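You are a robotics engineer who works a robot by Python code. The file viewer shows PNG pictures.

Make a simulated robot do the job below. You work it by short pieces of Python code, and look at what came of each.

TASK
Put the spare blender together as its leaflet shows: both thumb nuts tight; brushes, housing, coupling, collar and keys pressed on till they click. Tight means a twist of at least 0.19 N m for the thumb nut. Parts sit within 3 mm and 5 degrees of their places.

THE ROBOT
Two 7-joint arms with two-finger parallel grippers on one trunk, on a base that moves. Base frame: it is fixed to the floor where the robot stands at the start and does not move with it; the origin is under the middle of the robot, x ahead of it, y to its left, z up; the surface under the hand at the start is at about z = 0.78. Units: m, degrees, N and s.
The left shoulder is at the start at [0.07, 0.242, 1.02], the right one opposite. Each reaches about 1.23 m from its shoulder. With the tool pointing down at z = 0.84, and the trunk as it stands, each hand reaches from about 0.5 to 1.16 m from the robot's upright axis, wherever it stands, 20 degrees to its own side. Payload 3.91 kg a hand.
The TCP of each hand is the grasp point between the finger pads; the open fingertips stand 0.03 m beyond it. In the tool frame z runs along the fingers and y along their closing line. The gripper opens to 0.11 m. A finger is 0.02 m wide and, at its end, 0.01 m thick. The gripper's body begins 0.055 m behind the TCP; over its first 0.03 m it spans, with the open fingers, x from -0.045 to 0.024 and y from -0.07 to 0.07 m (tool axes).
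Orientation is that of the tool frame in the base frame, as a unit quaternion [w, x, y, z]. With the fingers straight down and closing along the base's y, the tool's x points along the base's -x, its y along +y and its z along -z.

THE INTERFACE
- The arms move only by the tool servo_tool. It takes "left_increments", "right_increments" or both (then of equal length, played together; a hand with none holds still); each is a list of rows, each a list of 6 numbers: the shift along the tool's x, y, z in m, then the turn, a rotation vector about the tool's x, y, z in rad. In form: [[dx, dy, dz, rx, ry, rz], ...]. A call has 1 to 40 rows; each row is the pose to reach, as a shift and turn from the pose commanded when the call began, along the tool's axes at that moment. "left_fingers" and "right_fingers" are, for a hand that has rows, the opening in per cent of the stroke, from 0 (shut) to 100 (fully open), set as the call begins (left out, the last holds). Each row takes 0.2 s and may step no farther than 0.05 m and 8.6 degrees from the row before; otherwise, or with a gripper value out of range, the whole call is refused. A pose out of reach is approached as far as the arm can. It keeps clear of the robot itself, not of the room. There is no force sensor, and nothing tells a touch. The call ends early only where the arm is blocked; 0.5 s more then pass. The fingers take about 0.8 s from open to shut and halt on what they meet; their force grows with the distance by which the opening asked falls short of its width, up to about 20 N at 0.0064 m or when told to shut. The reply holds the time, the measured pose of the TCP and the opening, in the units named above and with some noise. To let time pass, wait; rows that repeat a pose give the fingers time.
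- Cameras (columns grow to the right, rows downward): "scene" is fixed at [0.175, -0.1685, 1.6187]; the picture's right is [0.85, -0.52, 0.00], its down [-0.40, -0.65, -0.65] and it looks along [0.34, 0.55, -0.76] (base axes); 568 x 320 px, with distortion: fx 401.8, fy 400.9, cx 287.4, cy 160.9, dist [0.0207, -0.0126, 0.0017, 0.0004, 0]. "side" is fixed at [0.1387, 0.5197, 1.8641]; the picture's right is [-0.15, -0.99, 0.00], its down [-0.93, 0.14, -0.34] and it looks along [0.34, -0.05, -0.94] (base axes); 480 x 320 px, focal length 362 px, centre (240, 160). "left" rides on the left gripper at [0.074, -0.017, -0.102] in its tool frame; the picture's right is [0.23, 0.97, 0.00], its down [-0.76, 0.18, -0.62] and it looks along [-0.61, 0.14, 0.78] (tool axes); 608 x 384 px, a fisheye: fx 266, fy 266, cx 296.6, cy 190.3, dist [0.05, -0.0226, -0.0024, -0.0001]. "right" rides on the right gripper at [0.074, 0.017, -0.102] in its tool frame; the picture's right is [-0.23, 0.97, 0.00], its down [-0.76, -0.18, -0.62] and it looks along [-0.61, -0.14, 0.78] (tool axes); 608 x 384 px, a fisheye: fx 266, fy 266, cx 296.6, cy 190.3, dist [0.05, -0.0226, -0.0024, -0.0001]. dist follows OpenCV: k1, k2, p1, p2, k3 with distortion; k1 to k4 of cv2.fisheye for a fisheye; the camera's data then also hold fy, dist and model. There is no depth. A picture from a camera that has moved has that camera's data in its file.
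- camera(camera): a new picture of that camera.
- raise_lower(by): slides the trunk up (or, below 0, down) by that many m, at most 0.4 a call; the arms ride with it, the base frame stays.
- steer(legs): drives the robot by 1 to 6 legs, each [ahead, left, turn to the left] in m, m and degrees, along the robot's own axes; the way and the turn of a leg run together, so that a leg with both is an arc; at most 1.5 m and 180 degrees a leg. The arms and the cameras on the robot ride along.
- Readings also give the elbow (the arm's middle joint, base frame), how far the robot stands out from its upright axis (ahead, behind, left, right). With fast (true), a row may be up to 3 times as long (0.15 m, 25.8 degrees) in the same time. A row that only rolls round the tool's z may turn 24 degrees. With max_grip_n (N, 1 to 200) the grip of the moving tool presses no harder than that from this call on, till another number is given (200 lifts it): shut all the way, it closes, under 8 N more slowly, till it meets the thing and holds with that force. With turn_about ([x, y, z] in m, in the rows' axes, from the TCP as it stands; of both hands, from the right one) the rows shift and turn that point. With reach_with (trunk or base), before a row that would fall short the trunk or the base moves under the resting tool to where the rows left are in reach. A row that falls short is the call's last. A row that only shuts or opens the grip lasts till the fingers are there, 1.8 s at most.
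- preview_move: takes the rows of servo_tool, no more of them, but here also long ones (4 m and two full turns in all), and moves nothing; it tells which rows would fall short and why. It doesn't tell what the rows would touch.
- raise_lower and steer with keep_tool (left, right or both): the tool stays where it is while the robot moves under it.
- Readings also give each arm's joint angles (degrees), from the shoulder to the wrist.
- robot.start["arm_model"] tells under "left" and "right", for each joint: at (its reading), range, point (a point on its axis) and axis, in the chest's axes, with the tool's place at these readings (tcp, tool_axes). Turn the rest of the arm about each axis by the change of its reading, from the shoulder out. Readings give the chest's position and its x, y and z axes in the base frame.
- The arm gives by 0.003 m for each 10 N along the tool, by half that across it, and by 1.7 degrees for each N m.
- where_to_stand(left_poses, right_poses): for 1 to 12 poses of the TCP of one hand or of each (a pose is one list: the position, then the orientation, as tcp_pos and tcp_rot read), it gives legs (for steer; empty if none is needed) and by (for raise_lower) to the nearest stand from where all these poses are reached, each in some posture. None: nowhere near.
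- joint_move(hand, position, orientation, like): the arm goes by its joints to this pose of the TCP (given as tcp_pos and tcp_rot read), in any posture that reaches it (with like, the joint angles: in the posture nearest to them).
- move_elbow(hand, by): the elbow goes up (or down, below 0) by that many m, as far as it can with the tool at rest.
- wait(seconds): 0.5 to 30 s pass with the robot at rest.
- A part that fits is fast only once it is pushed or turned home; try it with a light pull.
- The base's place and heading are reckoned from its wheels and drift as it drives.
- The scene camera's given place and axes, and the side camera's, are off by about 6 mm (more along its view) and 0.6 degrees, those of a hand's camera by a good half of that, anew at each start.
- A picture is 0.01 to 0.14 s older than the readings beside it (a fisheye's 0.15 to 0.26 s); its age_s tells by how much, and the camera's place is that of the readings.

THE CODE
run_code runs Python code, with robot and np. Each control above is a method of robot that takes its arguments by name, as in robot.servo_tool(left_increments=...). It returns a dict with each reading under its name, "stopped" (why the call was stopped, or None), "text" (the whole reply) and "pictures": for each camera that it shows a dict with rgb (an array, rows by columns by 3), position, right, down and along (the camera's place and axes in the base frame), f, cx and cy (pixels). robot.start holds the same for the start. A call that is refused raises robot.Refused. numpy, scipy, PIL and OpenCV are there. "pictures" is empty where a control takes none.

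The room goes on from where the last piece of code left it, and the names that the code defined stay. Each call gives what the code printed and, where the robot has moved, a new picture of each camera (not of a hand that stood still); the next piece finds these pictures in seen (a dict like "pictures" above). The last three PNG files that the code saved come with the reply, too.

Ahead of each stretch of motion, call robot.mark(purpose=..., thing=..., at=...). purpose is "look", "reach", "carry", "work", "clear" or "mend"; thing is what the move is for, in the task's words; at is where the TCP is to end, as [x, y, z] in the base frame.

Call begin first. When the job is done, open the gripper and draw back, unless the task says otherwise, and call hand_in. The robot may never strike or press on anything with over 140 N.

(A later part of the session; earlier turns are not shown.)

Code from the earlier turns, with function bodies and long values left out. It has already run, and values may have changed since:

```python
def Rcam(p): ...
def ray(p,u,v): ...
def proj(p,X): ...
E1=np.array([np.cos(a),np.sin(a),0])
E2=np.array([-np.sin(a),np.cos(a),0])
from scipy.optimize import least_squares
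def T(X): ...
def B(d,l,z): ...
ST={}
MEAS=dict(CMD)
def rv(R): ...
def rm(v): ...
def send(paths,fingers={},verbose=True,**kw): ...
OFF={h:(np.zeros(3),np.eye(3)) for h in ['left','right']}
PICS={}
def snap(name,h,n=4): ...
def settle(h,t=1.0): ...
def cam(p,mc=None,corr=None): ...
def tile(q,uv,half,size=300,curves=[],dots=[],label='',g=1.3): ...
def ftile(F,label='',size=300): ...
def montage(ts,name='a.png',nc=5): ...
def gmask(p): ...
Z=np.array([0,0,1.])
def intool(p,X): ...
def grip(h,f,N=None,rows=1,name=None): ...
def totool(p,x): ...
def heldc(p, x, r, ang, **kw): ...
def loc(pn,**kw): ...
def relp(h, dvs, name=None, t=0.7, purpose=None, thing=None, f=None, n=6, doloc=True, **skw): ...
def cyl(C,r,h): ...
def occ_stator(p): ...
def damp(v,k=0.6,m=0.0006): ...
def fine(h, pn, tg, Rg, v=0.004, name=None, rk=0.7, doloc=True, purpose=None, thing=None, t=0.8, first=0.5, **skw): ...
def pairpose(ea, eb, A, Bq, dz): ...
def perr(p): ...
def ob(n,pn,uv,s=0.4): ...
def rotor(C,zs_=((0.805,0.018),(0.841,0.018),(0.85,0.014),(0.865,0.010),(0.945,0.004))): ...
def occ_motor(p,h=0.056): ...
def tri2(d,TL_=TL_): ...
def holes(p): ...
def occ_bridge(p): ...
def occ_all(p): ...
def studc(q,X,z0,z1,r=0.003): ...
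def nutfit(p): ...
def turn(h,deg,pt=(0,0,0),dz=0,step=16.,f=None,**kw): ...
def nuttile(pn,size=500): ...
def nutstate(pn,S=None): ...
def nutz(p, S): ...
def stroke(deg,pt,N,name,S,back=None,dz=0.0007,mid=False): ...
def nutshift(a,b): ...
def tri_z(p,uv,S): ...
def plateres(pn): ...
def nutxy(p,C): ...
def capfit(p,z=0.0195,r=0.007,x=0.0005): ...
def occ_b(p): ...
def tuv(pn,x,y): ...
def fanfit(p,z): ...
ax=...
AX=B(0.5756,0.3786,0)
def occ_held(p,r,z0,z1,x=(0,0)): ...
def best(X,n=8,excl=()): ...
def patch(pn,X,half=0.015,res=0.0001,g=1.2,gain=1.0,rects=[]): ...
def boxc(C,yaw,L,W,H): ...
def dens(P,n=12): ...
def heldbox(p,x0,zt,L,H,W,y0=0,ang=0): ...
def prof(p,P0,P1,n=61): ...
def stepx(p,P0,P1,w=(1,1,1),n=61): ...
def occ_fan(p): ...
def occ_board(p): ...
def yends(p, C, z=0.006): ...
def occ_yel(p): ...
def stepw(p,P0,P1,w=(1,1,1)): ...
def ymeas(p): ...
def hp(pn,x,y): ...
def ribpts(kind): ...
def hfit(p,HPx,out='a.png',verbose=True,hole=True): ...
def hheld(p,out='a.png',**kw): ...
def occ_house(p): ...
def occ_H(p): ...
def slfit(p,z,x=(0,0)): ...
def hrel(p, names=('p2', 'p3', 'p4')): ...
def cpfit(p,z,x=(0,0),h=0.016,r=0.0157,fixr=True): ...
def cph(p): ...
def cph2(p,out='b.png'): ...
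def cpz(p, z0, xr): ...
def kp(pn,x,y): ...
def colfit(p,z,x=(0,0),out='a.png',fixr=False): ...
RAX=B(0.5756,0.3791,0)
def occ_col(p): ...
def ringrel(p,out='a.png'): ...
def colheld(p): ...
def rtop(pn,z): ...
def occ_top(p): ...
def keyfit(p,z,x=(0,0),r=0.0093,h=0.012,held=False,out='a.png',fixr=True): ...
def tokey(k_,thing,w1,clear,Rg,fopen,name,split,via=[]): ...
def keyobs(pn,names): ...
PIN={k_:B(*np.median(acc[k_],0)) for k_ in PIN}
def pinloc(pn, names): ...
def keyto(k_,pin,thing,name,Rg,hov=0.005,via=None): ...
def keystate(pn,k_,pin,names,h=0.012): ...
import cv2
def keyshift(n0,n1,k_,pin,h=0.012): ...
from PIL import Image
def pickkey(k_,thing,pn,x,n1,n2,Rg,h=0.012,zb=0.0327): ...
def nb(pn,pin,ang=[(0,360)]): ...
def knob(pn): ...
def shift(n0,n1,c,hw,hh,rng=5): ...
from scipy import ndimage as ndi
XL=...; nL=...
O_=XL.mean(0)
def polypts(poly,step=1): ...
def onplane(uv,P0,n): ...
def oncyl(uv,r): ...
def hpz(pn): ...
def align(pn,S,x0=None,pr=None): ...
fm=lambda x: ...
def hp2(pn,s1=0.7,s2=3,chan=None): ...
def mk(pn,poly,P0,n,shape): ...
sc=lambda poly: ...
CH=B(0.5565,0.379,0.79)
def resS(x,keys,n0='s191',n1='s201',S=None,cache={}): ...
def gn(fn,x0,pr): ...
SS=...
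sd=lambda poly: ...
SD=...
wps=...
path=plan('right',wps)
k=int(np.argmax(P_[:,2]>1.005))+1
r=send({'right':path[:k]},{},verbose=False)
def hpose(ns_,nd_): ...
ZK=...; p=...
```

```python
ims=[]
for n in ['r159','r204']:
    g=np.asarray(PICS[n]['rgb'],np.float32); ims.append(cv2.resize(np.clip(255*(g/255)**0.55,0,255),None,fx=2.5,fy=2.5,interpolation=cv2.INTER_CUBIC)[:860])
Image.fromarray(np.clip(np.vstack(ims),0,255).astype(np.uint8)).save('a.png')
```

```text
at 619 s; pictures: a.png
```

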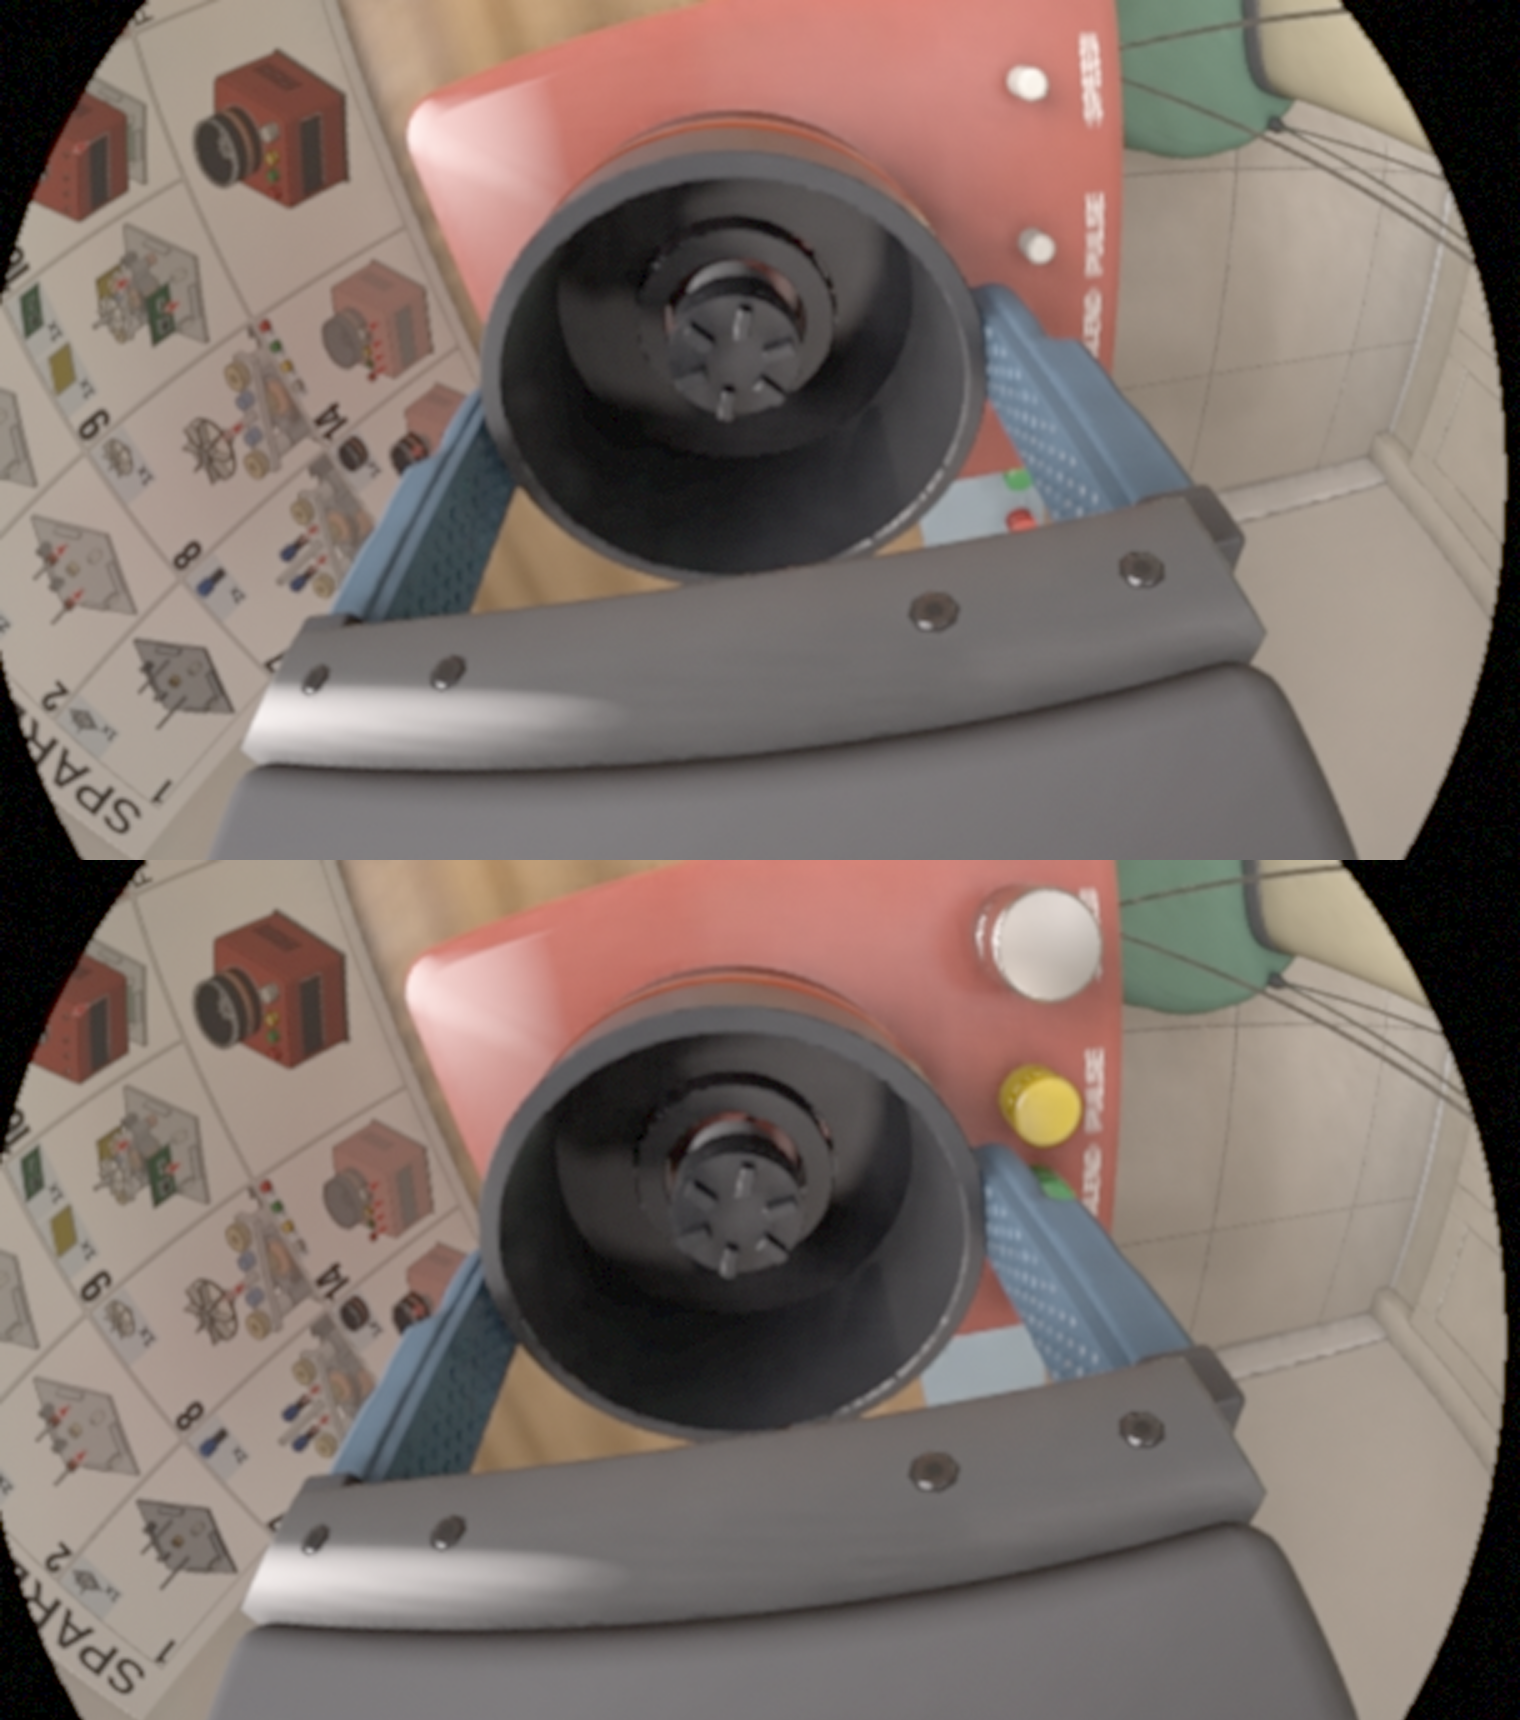

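```python
REF='r159'; q0=cam(PICS[REF]); o_=np.array(q0['position'])
def reg(poly,P0,n):
    uv=polypts(poly); return uv,onplane(uv,P0,n)
def ann(C,r0,r1,a0=0,a1=360):
    m=np.zeros((384,608),np.uint8); th=np.radians(np.linspace(a0,a1,90)); N=np.cos(th)[:,None]*E1+np.sin(th)[:,None]*E2
    pl=np.vstack([proj(q0,C+r1*N),proj(q0,C+r0*N)[::-1]]); cv2.fillPoly(m,[np.round(pl*16).astype(np.int32)],1,shift=4); v,u=np.nonzero(m); uv=np.c_[u,v].astype(float); return uv,onplane(uv,C,Z)
RW=[reg([(30,240),(130,30),(310,20),(440,330),(440,400),(380,470),(290,600),(225,740),(130,840),(15,580)],O_,nL),
    reg([(1135,175),(1270,175),(1400,260),(1380,440),(1240,470),(1150,380)],Z*0,Z),
    reg([(365,10),(560,10),(410,85)],Z*0.783,Z)]
RA=np.r_[RAX[:2],0]
RH=[reg([(1075,185),(1112,185),(1110,345),(1085,335)],Z*0.912,Z),
    reg([(395,135),(412,88),(620,15),(625,35),(430,115),(425,150),(495,310),(478,322)],Z*0.908,Z),
    reg([(1110,175),(1132,175),(1125,360),(1108,360)],Z*0.908,Z),
    ann(RA+Z*0.9222,0.023,0.030,200,340),
    ann(RA+Z*0.966,0.046,0.056,205,320), ann(RA+Z*0.966,0.046,0.056,40,70)]
RC=[ann(np.r_[AX[:2],0.9415],0.0,0.0135)]
im=np.clip(255*(np.asarray(PICS[REF]['rgb'],np.float32)/255)**0.55,0,255)
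for S,col in ((RW,(0,255,0)),(RH,(0,0,255)),(RC,(255,255,0))):
    for uv,_ in S: im[uv[:,1].astype(int),uv[:,0].astype(int)]=0.7*im[uv[:,1].astype(int),uv[:,0].astype(int)]+0.3*np.array(col)
Image.fromarray(im.astype(np.uint8)).resize((1216,768)).save('a.png')
def align2(pn,S,x0,free=range(6)):
    uv=np.vstack([s[0] for s in S]); X=np.vstack([s[1] for s in S]); a=hpz(REF)[uv[:,1].astype(int),uv[:,0].astype(int)]; G=ndi.spline_filter(hpz(pn).astype(float)); c0=PICS[REF]['corr']; free=list(free)
    def full(y): x=x0.copy(); x[free]=y; return x
    def rs(y):
        x=full(y); q=cam(PICS[REF],None,c0+np.r_[B(*x[:3])*1e-3,np.radians(B(*x[3:]))]); u=proj(q,X)
        return ndi.map_coordinates(G,[u[:,1],u[:,0]],order=3,prefilter=False,mode='nearest')-a
    def jac(y):
        r0=rs(y); return np.stack([(rs(y+np.eye(len(y))[k]*0.01)-r0)/0.01 for k in range(len(y))],1)
    s=least_squares(rs,x0[free],jac=jac,loss='soft_l1',f_scale=0.01,x_scale=np.array([1,1,1,.2,.2,.2])[free],max_nfev=40); return full(s.x)
def hstate(pn):
    t1,R1=cam(PICS[pn])['tool2']; t0,R0=cam(PICS[REF])['tool2']; x0=np.r_[T(t1-t0)*1e3,np.degrees(T(rv(R1@R0.T)))]
    w_=align2(pn,RW,x0); h_=align2(pn,RH,w_); c_=align2(pn,RC,w_,(0,2))
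    print(pn,'hand',np.round(w_,2).tolist(),'| housing moved',np.round(w_-h_,2).tolist(),'| coupling d,z',np.round((w_-c_)[[0,2]],2).tolist()); return w_,h_,c_
for pn in ('r160','r202','r203','r204'): hstate(pn)
```

```text
r160 hand [-0.09, -0.11, 2.4, -0.03, 0.01, -0.0] | housing moved [-0.18, -0.42, 0.45, 0.05, -0.19, 0.14] | coupling d,z [0.1, 0.06]
r202 hand [0.85, -0.71, 24.21, 0.36, 0.1, -0.11] | housing moved [0.68, -0.86, 0.59, 0.16, 0.4, -0.05] | coupling d,z [-0.17, -0.91]
r203 hand [-0.43, -0.26, 1.21, 0.36, 0.1, -0.11] | housing moved [0.52, -0.76, 0.63, 0.03, 0.32, -0.17] | coupling d,z [-0.09, -0.29]
r204 hand [0.08, -0.26, 0.31, 0.26, -0.03, -0.22] | housing moved [0.05, -1.22, 0.02, 0.02, -0.02, -0.23] | coupling d,z [-0.57, -0.65]
at 619 s; pictures: a.png
```

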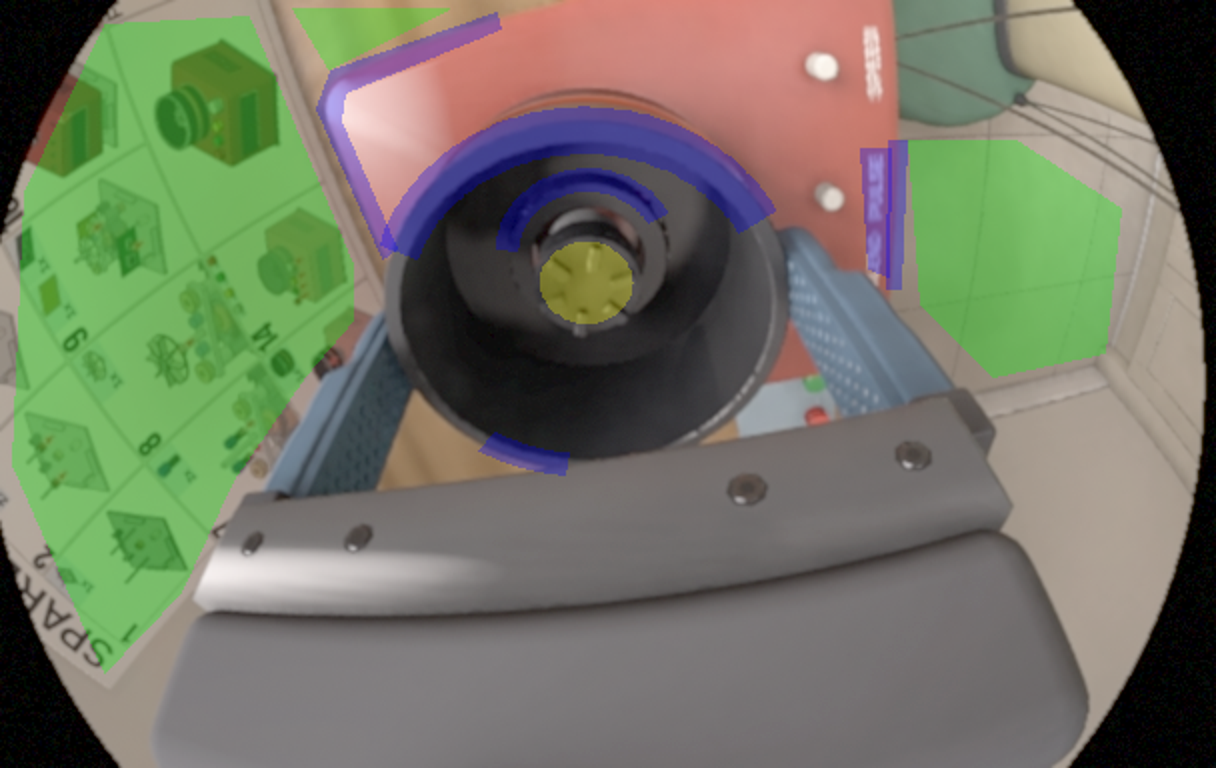

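```python
p=relp('right',[(0,0,0.003),(0,0,0.0065),(0,0,0.0088)],name='r205',doloc=False,purpose='work',thing='housing',t=0.5,n=8)
occ_top(p); loc('r205'); hstate('r205')
p=grip('right',0,1.6,name='r206'); occ_top(p); loc('r206'); hstate('r206')
snap('s206','scene',12); snap('d206','side',12); hpose('s206','d206')
```

```text
right t 620.7 d 0.5756 l 0.3789 z 0.9789 yaw 89.82 pitch 0.14 roll -0.10 w 0.1062 off [-4.7  0.5  4.4]
r205 vision: d 0.5753 l 0.3785 z 0.9792 yaw 89.82 pitch 0.03 roll -0.10 corr [-0.21 -0.39  0.32] [-0.1  -0.01 -0.01] sd [0.25 0.34 0.31] med 0.05 n 77
   true-cmd [-4.96  0.12  4.73] [-0.05 -0.27 -0.29] [83.0, 22.9, -87.7, 110.2, 83.3, -91.5, -4.0]
r205 hand [0.07, -0.26, 0.33, 0.27, -0.03, -0.21] | housing moved [0.04, -1.22, 0.05, 0.04, -0.02, -0.2] | coupling d,z [-0.6, -0.64]
right t 621.7 w 0.1069 d 0.5757 l 0.3785 z 0.9781 yaw 89.74 pitch 0.08 roll -0.05
r206 vision: d 0.5754 l 0.3785 z 0.9793 yaw 89.77 pitch -0.03 roll -0.14 corr [-0.29  0.    1.15] [-0.11 -0.09  0.03] sd [0.26 0.34 0.31] med 0.04 n 77
   true-cmd [-4.89  0.13  4.77] [-0.11 -0.31 -0.35] [83.0, 22.8, -87.7, 110.2, 83.2, -91.5, -3.8]
r206 hand [-0.06, -0.08, 0.21, 0.18, -0.14, -0.31] | housing moved [-0.08, -1.19, 0.15, 0.05, -0.04, -0.24] | coupling d,z [-0.6, -0.62]
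s206 housing [-0.01 -0.74  0.66  0.13 -0.09 -0.2 ] 9685 corner lifts FL FR RL RR [0.68, 0.33, 0.99, 0.64]
at 622 s; pictures: scene, side
```

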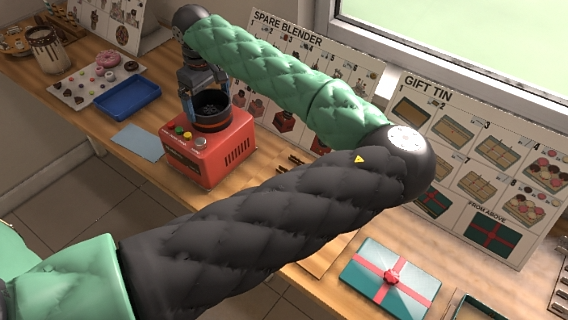

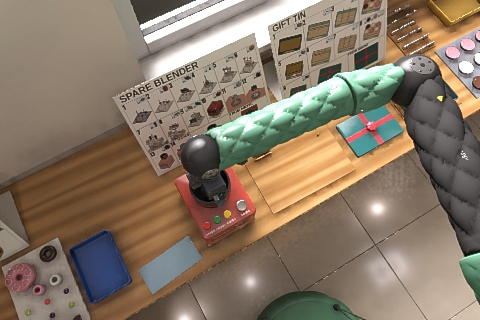

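```python
p=relp('right',[(0,0,z) for z in (0.0008,0.0018,0.0028,0.0038)],name='r207',doloc=False,purpose='work',thing='housing',t=0.5,n=8)
occ_top(p); loc('r207'); hstate('r207')
snap('s207','scene',12); snap('d207','side',12); hpose('s207','d207')
x,_,c_=gn(lambda x:np.r_[resS(x,list(SS),'s206','s207',SS),resS(x,list(SD),'d206','d207',SD)],np.zeros(6),[3,3,3,1,1,1]); print('since before the pull',np.round(x,2),round(c_))
```

```text
right t 623.9 d 0.5745 l 0.3789 z 0.9821 yaw 89.89 pitch 0.12 roll -0.04 w 0.1067 off [-5.8  0.5  3.8]
r207 vision: d 0.5745 l 0.3783 z 0.9820 yaw 89.86 pitch 0.02 roll -0.03 corr [ 0.03 -0.66 -0.09] [-0.11  0.01 -0.03] sd [0.26 0.34 0.31] med 0.05 n 77
   true-cmd [-5.75 -0.15  3.68] [-0.06 -0.2  -0.25] [83.1, 22.9, -87.5, 110.4, 83.5, -91.7, -3.8]
r207 hand [-0.78, -0.29, 2.79, 0.24, -0.02, -0.23] | housing moved [-0.92, -1.24, 0.58, 0.08, -0.26, -0.02] | coupling d,z [-0.87, -0.67]
s207 housing [-0.25 -0.9   0.88  0.03 -0.2  -0.02] 9033 corner lifts FL FR RL RR [0.59, 0.5, 1.26, 1.18]
since before the pull [-0.29 -0.27  0.18 -0.14 -0.08  0.14] 5347
at 624 s; pictures: scene, side
```

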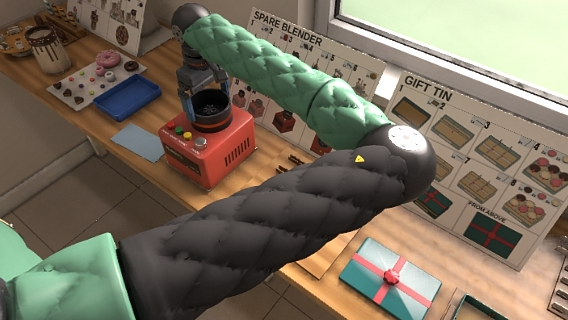

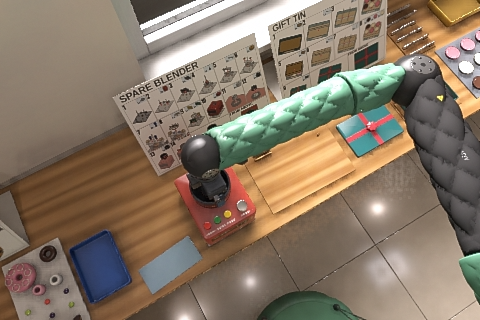

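```python
import matplotlib; matplotlib.use('Agg'); import matplotlib.pyplot as plt
def eprof(pn,A,Bb):
    q=cam(PICS['sc_k']); a=proj(q,A); b=proj(q,Bb); t=(b-a)/np.linalg.norm(b-a); n=np.array([-t[1],t[0]]); g=np.asarray(PICS[pn]['rgb'],float)
    s=np.linspace(0,np.linalg.norm(b-a),200); o=np.arange(-5,5.01,0.1)
    U_=a+s[:,None,None]*t+o[None,:,None]*n
    return o,np.stack([ndi.map_coordinates(g[...,c],[U_[...,1],U_[...,0]],order=3).mean(0) for c in range(3)],1),n
fig,ax=plt.subplots(2,2,figsize=(16,11))
for j,(A_,B_,nm) in enumerate([(B(0.475,0.297,0.787),B(0.635,0.297,0.787),'right edge'),(B(0.458,0.44,0.787),B(0.458,0.315,0.787),'front edge')]):
    for pn in ['sc_h2','sc_h3','sc_h5','sc_k','s191','s201','s204','s207']:
        o,pr_,n_=eprof(pn,A_,B_); pr_=pr_/pr_[-10:].mean(0)
        ax[0,j].plot(o,pr_[:,1],label=pn); ax[1,j].plot(o,pr_[:,0]/pr_[:,1],label=pn)
    q=cam(PICS['sc_k']); print(nm,'px per mm d,l,z',[round(float((proj(q,A_+e*1e-3)-proj(q,A_))@n_),2) for e in (E1,E2,Z)])
    ax[0,j].set_title(nm+' green'); ax[1,j].set_title('r/g'); ax[0,j].legend(); ax[0,j].grid(); ax[1,j].grid()
plt.tight_layout(); plt.savefig('a.png',dpi=90)
```

```text
Traceback (most recent call last):
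  File "code260", line 1, in <module>
    import matplotlib; matplotlib.use('Agg'); import matplotlib.pyplot as plt
    ^^^^^^^^^^^^^^^^^
ModuleNotFoundError: No module named 'matplotlib'
at 624 s; pictures: none, as the robot has not moved
```

```python
def eprof(pn,A,Bb):
    q=cam(PICS['sc_k']); a=proj(q,A); b=proj(q,Bb); t=(b-a)/np.linalg.norm(b-a); n=np.array([-t[1],t[0]]); g=np.asarray(PICS[pn]['rgb'],float)
    s=np.linspace(0,np.linalg.norm(b-a),200); o=np.arange(-5,5.01,0.1)
    U_=a+s[:,None,None]*t+o[None,:,None]*n
    return o,np.stack([ndi.map_coordinates(g[...,c],[U_[...,1],U_[...,0]],order=3).mean(0) for c in range(3)],1),n
cols=[(0,0,0),(150,150,150),(0,160,0),(0,220,220),(0,0,255),(255,0,0),(255,150,0),(200,0,200)]
names_=['sc_h2','sc_h3','sc_h5','sc_k','s191','s201','s204','s207']
def plotp(curves,lo,hi,title):
    im=np.full((520,780,3),255,np.uint8)
    for k in range(-5,6): cv2.line(im,(390+k*75,0),(390+k*75,520),(225,225,225),1)
    for i,(o,y) in enumerate(curves):
        cv2.polylines(im,[np.round(np.c_[390+o*75,510-(y-lo)/(hi-lo)*500]*16).astype(np.int32)],False,cols[i],1,cv2.LINE_AA,shift=4); cv2.putText(im,names_[i],(690,330+20*i),0,0.55,cols[i],1)
    cv2.putText(im,title,(10,20),0,0.6,(0,0,0),1); return im
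rows=[]
for j,(A_,B_,nm) in enumerate([(B(0.475,0.297,0.787),B(0.635,0.297,0.787),'right edge'),(B(0.458,0.44,0.787),B(0.458,0.315,0.787),'front edge')]):
    c1=[];c2=[]
    for pn in names_:
        o,pr_,n_=eprof(pn,A_,B_); pr_=pr_/pr_[-15:].mean(0); c1.append((o,pr_[:,0])); c2.append((o,pr_[:,0]/pr_[:,1]))
    q=cam(PICS['sc_k']); print(nm,'px per mm d,l,z',[round(float((proj(q,A_+e*1e-3)-proj(q,A_))@n_),2) for e in (E1,E2,Z)])
    rows.append(np.hstack([plotp(c1,0.3,1.3,nm+' red'),plotp(c2,0.6,2.2,'r/g')]))
Image.fromarray(np.vstack(rows)).save('a.png')
```

```text
right edge px per mm d,l,z [-0.0, -0.33, -0.21]
front edge px per mm d,l,z [-0.35, 0.0, -0.15]
at 624 s; pictures: a.png
```

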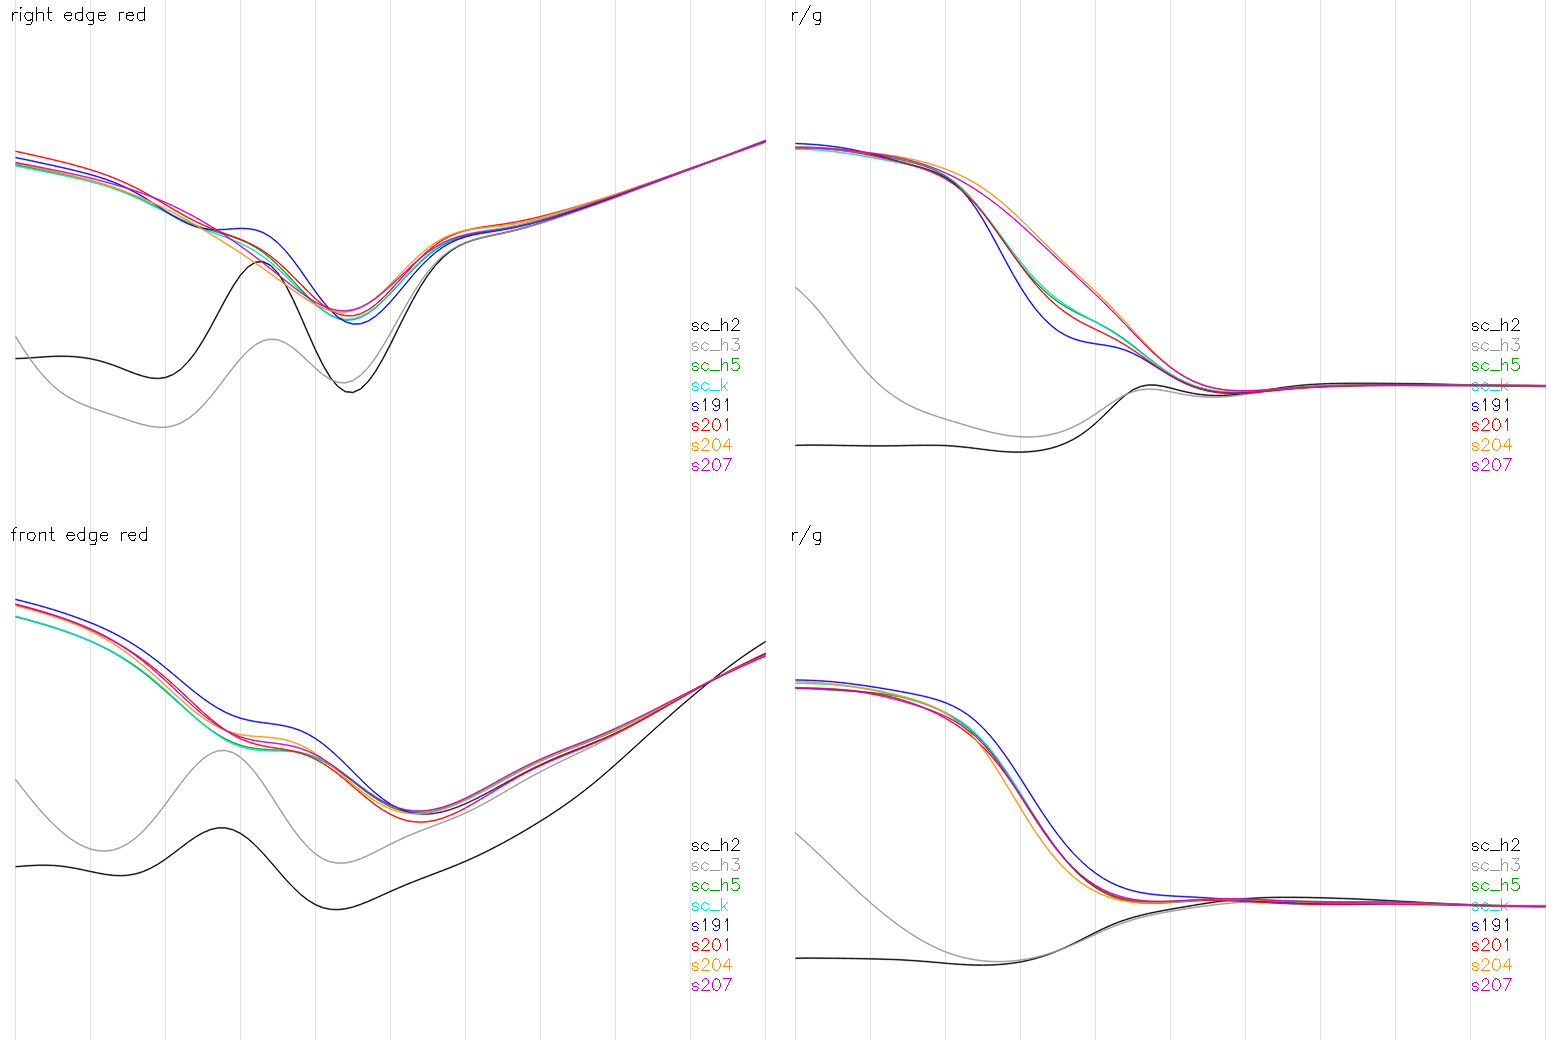

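```python
robot.mark(purpose='work',thing='housing',at=[round(float(x),4) for x in MEAS['right'][0]])
p=grip('right',100,200,name='r208'); occ_top(p); loc('r208')
RH=RH[:5]
RHo=RH[:3]; RCo=RH[3:5]
def hstate2(pn):
    t1,R1=cam(PICS[pn])['tool2']; t0,R0=cam(PICS[REF])['tool2']; x0=np.r_[T(t1-t0)*1e3,np.degrees(T(rv(R1@R0.T)))]
    w_=align2(pn,RW,x0); h_=align2(pn,RH,w_); h2=align2(pn,RHo,h_); c_=align2(pn,RC,w_,(0,2))
    print(pn,'hand',np.round(w_,2).tolist(),'| moved',np.round(w_-h_,2).tolist(),'| without collar',np.round(w_-h2,2).tolist(),'| coupling',np.round((w_-c_)[[0,2]],2).tolist())
for pn in ('r158','r160','r203','r204','r205','r206','r207','r208'): hstate2(pn)
snap('s208','scene',12); snap('d208','side',12)
for n in ('204','207','208'):
    x,_,c_=gn(lambda x:np.r_[resS(x,list(SS),'s206','s'+n,SS),resS(x,list(SD),'d206','d'+n,SD)],np.zeros(6),[3,3,3,1,1,1]); print(n,'against 206',np.round(x,2),round(c_))
```

```text
right t 625.9 w 0.1099 d 0.5744 l 0.3793 z 0.9821 yaw 89.89 pitch 0.06 roll 0.02
r208 vision: d 0.5744 l 0.3787 z 0.9821 yaw 89.85 pitch -0.03 roll 0.03 corr [-0.03 -0.62 -0.01] [-0.1   0.01 -0.04] sd [0.26 0.34 0.31] med 0.06 n 77
   true-cmd [-5.94  0.33  3.77] [-0.11 -0.14 -0.26] [83.1, 22.8, -87.5, 110.3, 83.6, -91.7, -3.8]
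r158 hand [0.3, 0.38, 1.35, -0.11, 0.2, 0.02] | moved [0.35, 0.68, -0.1, -0.82, 0.32, 0.07] | without collar [0.11, -0.73, 0.16, 0.23, 0.08, 0.04] | coupling [0.52, -1.16]
r160 hand [-0.09, -0.11, 2.4, -0.03, 0.01, -0.0] | moved [-0.18, -0.42, 0.47, 0.06, -0.19, 0.13] | without collar [-0.01, -0.54, 0.44, 0.14, -0.12, 0.14] | coupling [0.1, 0.06]
r203 hand [-0.43, -0.26, 1.21, 0.36, 0.1, -0.11] | moved [0.53, -0.76, 0.61, 0.02, 0.33, -0.18] | without collar [-0.28, -0.92, 0.76, 0.17, -0.1, -0.22] | coupling [-0.09, -0.29]
r204 hand [0.08, -0.26, 0.31, 0.26, -0.03, -0.22] | moved [0.06, -1.21, -0.0, 0.01, -0.01, -0.23] | without collar [-0.02, -1.12, -0.03, -0.05, -0.04, -0.24] | coupling [-0.57, -0.65]
r205 hand [0.07, -0.26, 0.33, 0.27, -0.03, -0.21] | moved [0.05, -1.22, 0.04, 0.03, -0.02, -0.21] | without collar [-0.12, -1.12, 0.03, -0.03, -0.09, -0.23] | coupling [-0.6, -0.64]
r206 hand [-0.06, -0.08, 0.21, 0.18, -0.14, -0.31] | moved [-0.06, -1.18, 0.12, 0.04, -0.03, -0.25] | without collar [-0.3, -1.16, 0.08, 0.04, -0.15, -0.25] | coupling [-0.6, -0.62]
r207 hand [-0.78, -0.29, 2.79, 0.24, -0.02, -0.23] | moved [-0.92, -1.25, 0.61, 0.09, -0.26, -0.03] | without collar [-1.15, -1.22, 0.6, 0.07, -0.38, -0.07] | coupling [-0.87, -0.67]
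r208 hand [-0.95, 0.14, 2.85, 0.19, 0.03, -0.23] | moved [-0.5, -1.16, 0.15, 0.02, -0.06, -0.15] | without collar [-0.73, -1.06, 0.12, -0.01, -0.17, -0.12] | coupling [-0.55, -0.62]
204 against 206 [ 0.21  0.1  -0.06  0.04 -0.05  0.01] 2799
207 against 206 [-0.29 -0.27  0.18 -0.14 -0.08  0.14] 5347
208 against 206 [-0.58 -0.25 -0.25 -0.14  0.17  0.13] 5056
at 626 s; pictures: scene, right, side
```

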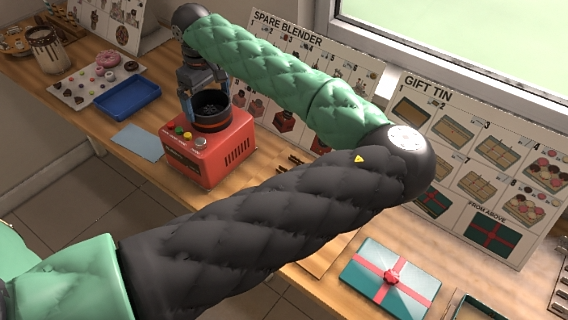

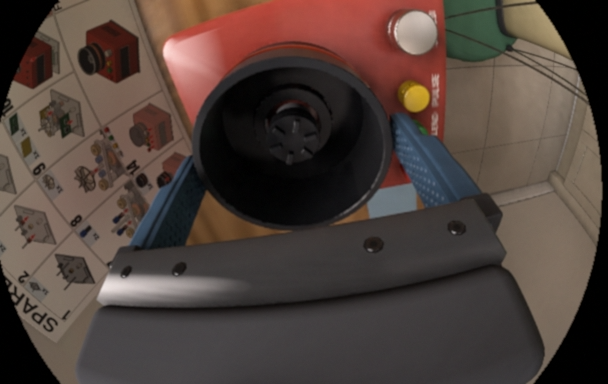

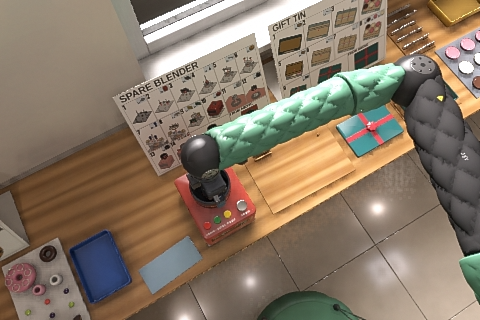

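```python
ims=[]
for n in ['r166','r175','r187','r198']:
    g=np.asarray(PICS[n]['rgb'],np.float32); ims.append(cv2.resize(np.clip(255*(g/255)**0.6,0,255),None,fx=1.25,fy=1.25,interpolation=cv2.INTER_CUBIC))
Image.fromarray(np.clip(np.vstack([np.hstack(ims[:2]),np.hstack(ims[2:])]),0,255).astype(np.uint8)).save('a.png')
UV=np.stack(np.meshgrid(np.arange(608.),np.arange(384.)),-1).reshape(-1,2)
p=PICS['r198']; x=(UV[:,0]-p['cx'])/p['f']; y=(UV[:,1]-p['cy'])/p.get('fy',p['f']); td=np.hypot(x,y)+1e-12; kk=p['dist']; th=td.copy()
for _ in range(20): th-=(th*(1+kk[0]*th**2+kk[1]*th**4+kk[2]*th**6+kk[3]*th**8)-td)/(1+3*kk[0]*th**2+5*kk[1]*th**4+7*kk[2]*th**6+9*kk[3]*th**8)
DC=np.c_[x/td*np.sin(th),y/td*np.sin(th),np.cos(th)]; print(np.abs(Rcam(cam(p)).T@DC[1000]-ray(cam(p),*UV[1000])).max())
print(np.round([T(XL.min(0)),T(XL.max(0))],3), np.round(np.percentile([T(x) for x in XL],[0,100],axis=0),3), T(nL))
```

```text
6.380451722520775e-13
[[0.627 0.145 0.806]
 [0.956 0.436 0.998]] [[0.739 0.087 0.806]
 [0.849 0.491 0.998]] [-0.86576017  0.00722681  0.50040694]
at 626 s; pictures: a.png
```

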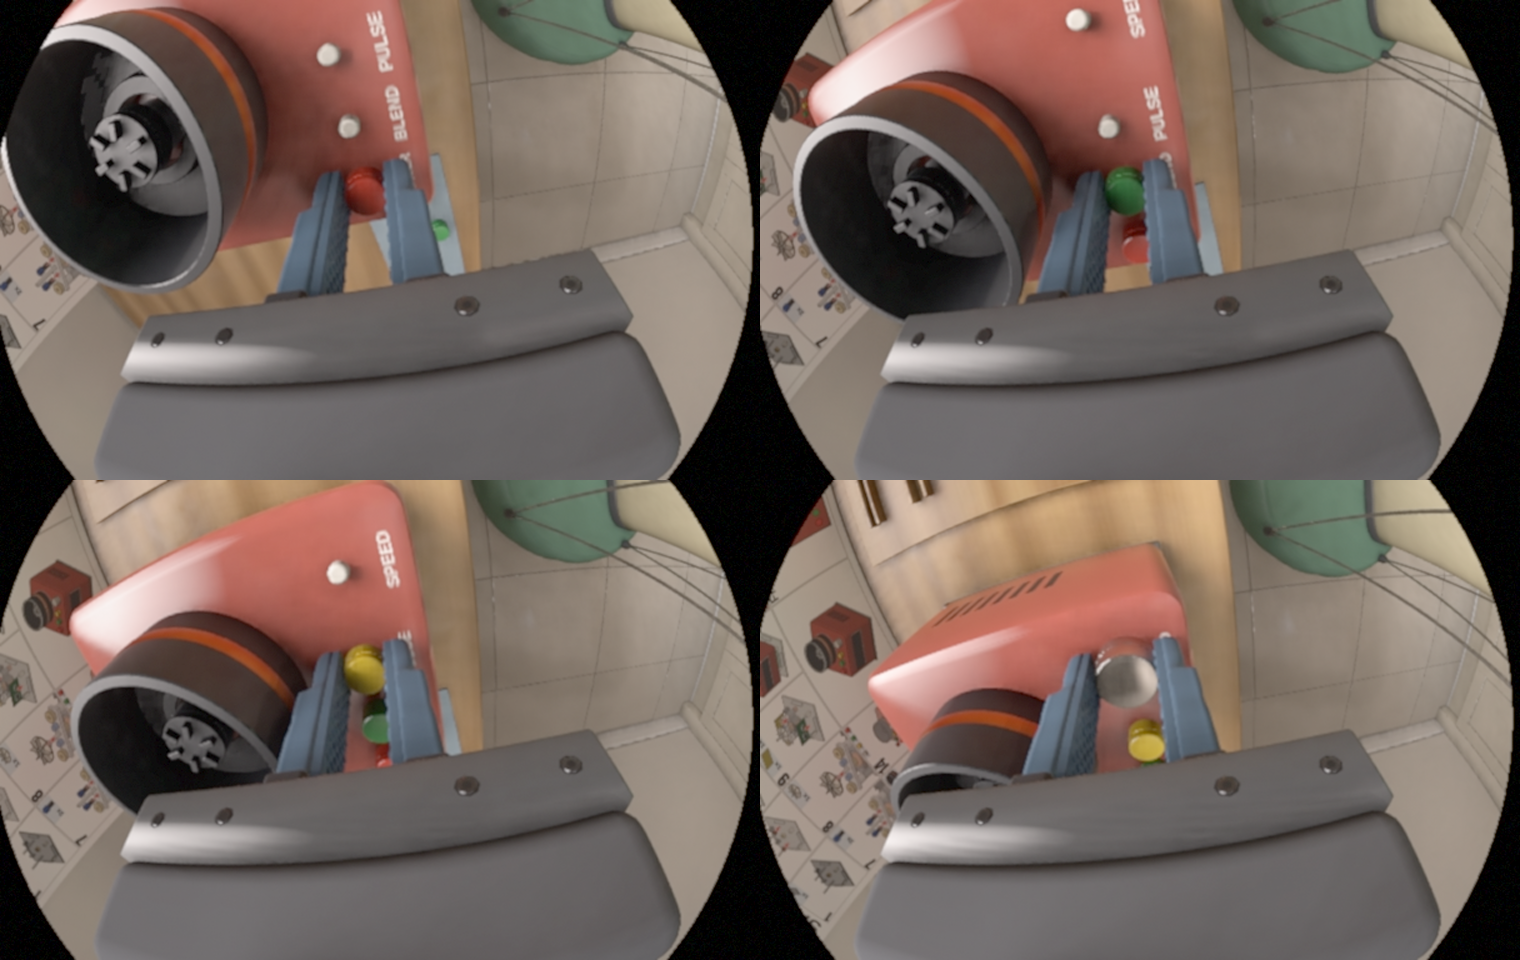

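```python
def cast(pn):
    p=PICS[pn]; q=cam(p); o=np.array(q['position']); D=DC@Rcam(q); ot=T(o); Dt=np.c_[D@E1,D@E2,D[:,2]]
    best=np.full(len(D),9.); lab=np.zeros(len(D),int)
    def add(s,ok,l):
        k=ok&(s>0)&(s<best); best[k]=s[k]; lab[k]=l
    def zp(z): s=(z-ot[2])/np.where(np.abs(Dt[:,2])<1e-9,1e-9,Dt[:,2]); return s,ot+Dt*s[:,None]
    s,X=zp(0); add(s,(UV[:,0]>392)&(UV[:,0]<545)&(UV[:,1]>78+(UV[:,0]-480).clip(0)*0.7)&(UV[:,1]<190),1)
    s,X=zp(0.783); add(s,(X[:,0]>0.405)&(X[:,0]<0.72)&(X[:,1]<0.47),2)
    s=((O_-o)@nL)/(D@nL); X=ot+Dt*s[:,None]; add(s,(X[:,1]>0.09)&(X[:,1]<0.50)&(X[:,2]>0.79)&(X[:,2]<1.02),3)
    s,X=zp(0.912); add(s,(X[:,0]>0.461)&(X[:,0]<0.652)&(X[:,1]>0.3)&(X[:,1]<0.458),4)
    s=(0.300-ot[1])/Dt[:,1]; X=ot+Dt*s[:,None]; add(s,(X[:,0]>0.461)&(X[:,0]<0.652)&(X[:,2]>0.788)&(X[:,2]<0.912),4)
    for k_ in PIN:
        s,X=zp(0.9186); add(s,np.linalg.norm(X[:,:2]-T(PIN[k_])[:2],axis=1)<0.0052,4)
    c=T(np.r_[RAX[:2],0])[:2]; a=(Dt[:,:2]**2).sum(1); e=ot[:2]-c; b=Dt[:,:2]@e; disc=b*b-a*(e@e-0.0534**2); s=(-b-np.sqrt(np.maximum(disc,0)))/a; X=ot+Dt*s[:,None]; add(s,(disc>0)&(X[:,2]>0.912)&(X[:,2]<0.966),5)
    s,X=zp(0.966); rr=np.linalg.norm(X[:,:2]-c,axis=1); add(s,(rr<0.0534)&(rr>0.046),5); add(s,rr<=0.046,6)
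    lab=lab.reshape(384,608); Xw=(o+D*best[:,None]); gm=gmask(p)>0
    pts=[totool(p,[x,y,z]) for x in (-0.055,0.018) for y in (-0.016,0.016) for z in (0.012,0.04)]; m=np.zeros((384,608),np.uint8); cv2.fillConvexPoly(m,cv2.convexHull(proj(q,np.array(pts)).astype(np.int32)),1)
    gm=ndi.binary_erosion(gm&(m==0),iterations=3); hs=lab>=4
    room=ndi.binary_erosion(~hs,iterations=8)&(lab>0)&(lab<4)&gm; hou=((lab==4)|(lab==5))&gm&ndi.binary_erosion(lab!=6,iterations=2)
    f=lambda m:(UV[m.ravel()],Xw[m.ravel()])
    return [f(room)],[f(hou)],room,hou
def track(ref,pns,show=None):
    global REF
    old=REF; REF=ref; Sw,Sh,room,hou=cast(ref)
    t0,R0=cam(PICS[ref])['tool2']
    for pn in pns:
        t1,R1=cam(PICS[pn])['tool2']; x0=np.r_[T(t1-t0)*1e3,np.degrees(T(rv(R1@R0.T)))]
        h_=align2(pn,Sh,x0); w_=align2(pn,Sw,h_); m=w_-h_
        lift=lambda d,l: m[2]+1e3*(np.radians(m[3])*(l-T(t0)[1])-np.radians(m[4])*(d-T(t0)[0]))
        print(ref,pn,'hand',np.round(w_,2).tolist(),'| housing',np.round(m,2).tolist(),'centre lift %.2f'%lift(0.5565,0.379))
    REF=old; im=np.clip(255*(np.asarray(PICS[ref]['rgb'],np.float32)/255)**0.6,0,255); im[room]=0.7*im[room]+0.3*np.array([0,255,0]); im[hou]=0.7*im[hou]+0.3*np.array([0,0,255]); return im.astype(np.uint8)
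ims=[track('r166',['r164','r165','r167','r168']),track('r175',['r172','r173','r174','r176','r177']),track('r183',['r181','r182','r184','r185','r186','r187','r188','r189','r190']),track('r198',['r195','r196','r199','r200','r201'])]
Image.fromarray(np.vstack([np.hstack(ims[:2]),np.hstack(ims[2:])])).save('a.png')
```

```text
r166 r164 hand [0.17, -0.77, 10.97, 0.14, 0.02, 0.02] | housing [0.21, -0.77, -0.4, 0.08, -0.06, 0.06] centre lift -0.41
r166 r165 hand [-0.54, -0.27, 3.5, 0.08, 0.02, -0.05] | housing [0.02, -0.38, -0.08, 0.05, -0.02, -0.0] centre lift -0.10
r166 r167 hand [-0.02, -0.12, 0.01, 0.06, -0.03, 0.0] | housing [0.0, -0.15, 0.0, 0.04, 0.0, 0.03] centre lift -0.04
r166 r168 hand [-0.51, 0.44, 3.2, 0.2, -0.4, -0.02] | housing [-0.24, -0.08, 1.09, 0.07, 0.05, 0.07] centre lift 0.96
r175 r172 hand [-0.08, -0.3, 13.75, -0.23, 0.02, -0.03] | housing [0.8, 0.63, 0.99, -0.01, 0.35, -0.12] centre lift 0.59
r175 r173 hand [0.16, 0.54, 5.69, -0.24, 0.03, -0.07] | housing [0.16, 0.53, 0.07, -0.04, -0.03, -0.16] centre lift 0.12
r175 r174 hand [0.03, -0.02, 0.07, -0.01, -0.04, -0.02] | housing [0.04, 0.03, 0.07, -0.0, 0.02, -0.0] centre lift 0.06
r175 r176 hand [0.57, -0.05, 0.04, -0.17, 0.11, -0.05] | housing [0.51, -0.14, 0.03, -0.01, 0.0, -0.03] centre lift 0.03
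r175 r177 hand [0.22, -1.1, 3.67, -0.3, 0.17, -0.05] | housing [0.31, -1.03, 1.23, 0.24, 0.22, 0.21] centre lift 0.87
r183 r181 hand [-0.39, 0.51, 12.28, -0.07, 0.2, 0.01] | housing [-0.01, -0.0, -0.11, 0.06, 0.0, 0.0] centre lift -0.11
r183 r182 hand [-0.2, -0.37, 3.43, -0.02, 0.11, 0.02] | housing [-0.02, -0.05, -0.14, 0.04, -0.03, 0.01] centre lift -0.10
r183 r184 hand [-0.01, -0.01, -0.02, -0.01, 0.06, -0.0] | housing [-0.03, -0.03, -0.0, 0.0, 0.0, 0.0] centre lift -0.01
r183 r185 hand [0.95, -0.86, 4.51, -0.04, 0.4, 0.03] | housing [0.02, -0.15, -0.18, 0.02, -0.03, 0.03] centre lift -0.15
r183 r186 hand [0.31, -0.54, 11.72, 0.21, 0.05, 0.04] | housing [0.0, -0.12, -0.2, 0.03, -0.03, 0.03] centre lift -0.17
r183 r187 hand [-0.17, -0.26, 0.2, 0.13, -0.17, -0.04] | housing [-0.06, 0.03, -0.07, 0.0, 0.01, -0.02] centre lift -0.08
r183 r188 hand [-0.48, -0.11, 0.1, 0.17, -0.04, -0.03] | housing [-0.42, 0.18, -0.14, 0.0, -0.01, -0.09] centre lift -0.13
r183 r189 hand [-0.7, 0.06, 0.12, -0.02, -0.24, -0.2] | housing [-0.42, 0.26, -0.08, 0.01, 0.01, -0.11] centre lift -0.09
r183 r190 hand [-0.87, 0.15, 2.57, 0.06, -0.14, -0.1] | housing [-0.66, 0.85, -0.24, 0.01, -0.04, -0.44] centre lift -0.19
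r198 r195 hand [0.75, 0.01, 14.0, -0.07, -0.13, 0.07] | housing [0.08, 0.26, -0.11, 0.06, -0.08, 0.04] centre lift 0.04
r198 r196 hand [0.46, 0.11, 5.07, -0.1, -0.1, 0.04] | housing [0.17, -0.13, 0.12, -0.02, 0.03, 0.04] centre lift 0.08
r198 r199 hand [0.55, -0.22, -0.07, -0.04, 0.12, 0.01] | housing [0.48, -0.21, 0.01, -0.0, 0.01, 0.1] centre lift 0.00
r198 r200 hand [0.34, -0.5, 2.49, 0.21, -0.24, 0.01] | housing [0.7, -0.01, 1.79, -0.11, 0.51, -0.04] centre lift 1.12
r198 r201 hand [0.03, -0.56, 3.13, 0.16, -0.18, 0.02] | housing [0.45, -0.28, 1.04, 0.02, 0.34, -0.08] centre lift 0.67
at 626 s; pictures: a.png
```

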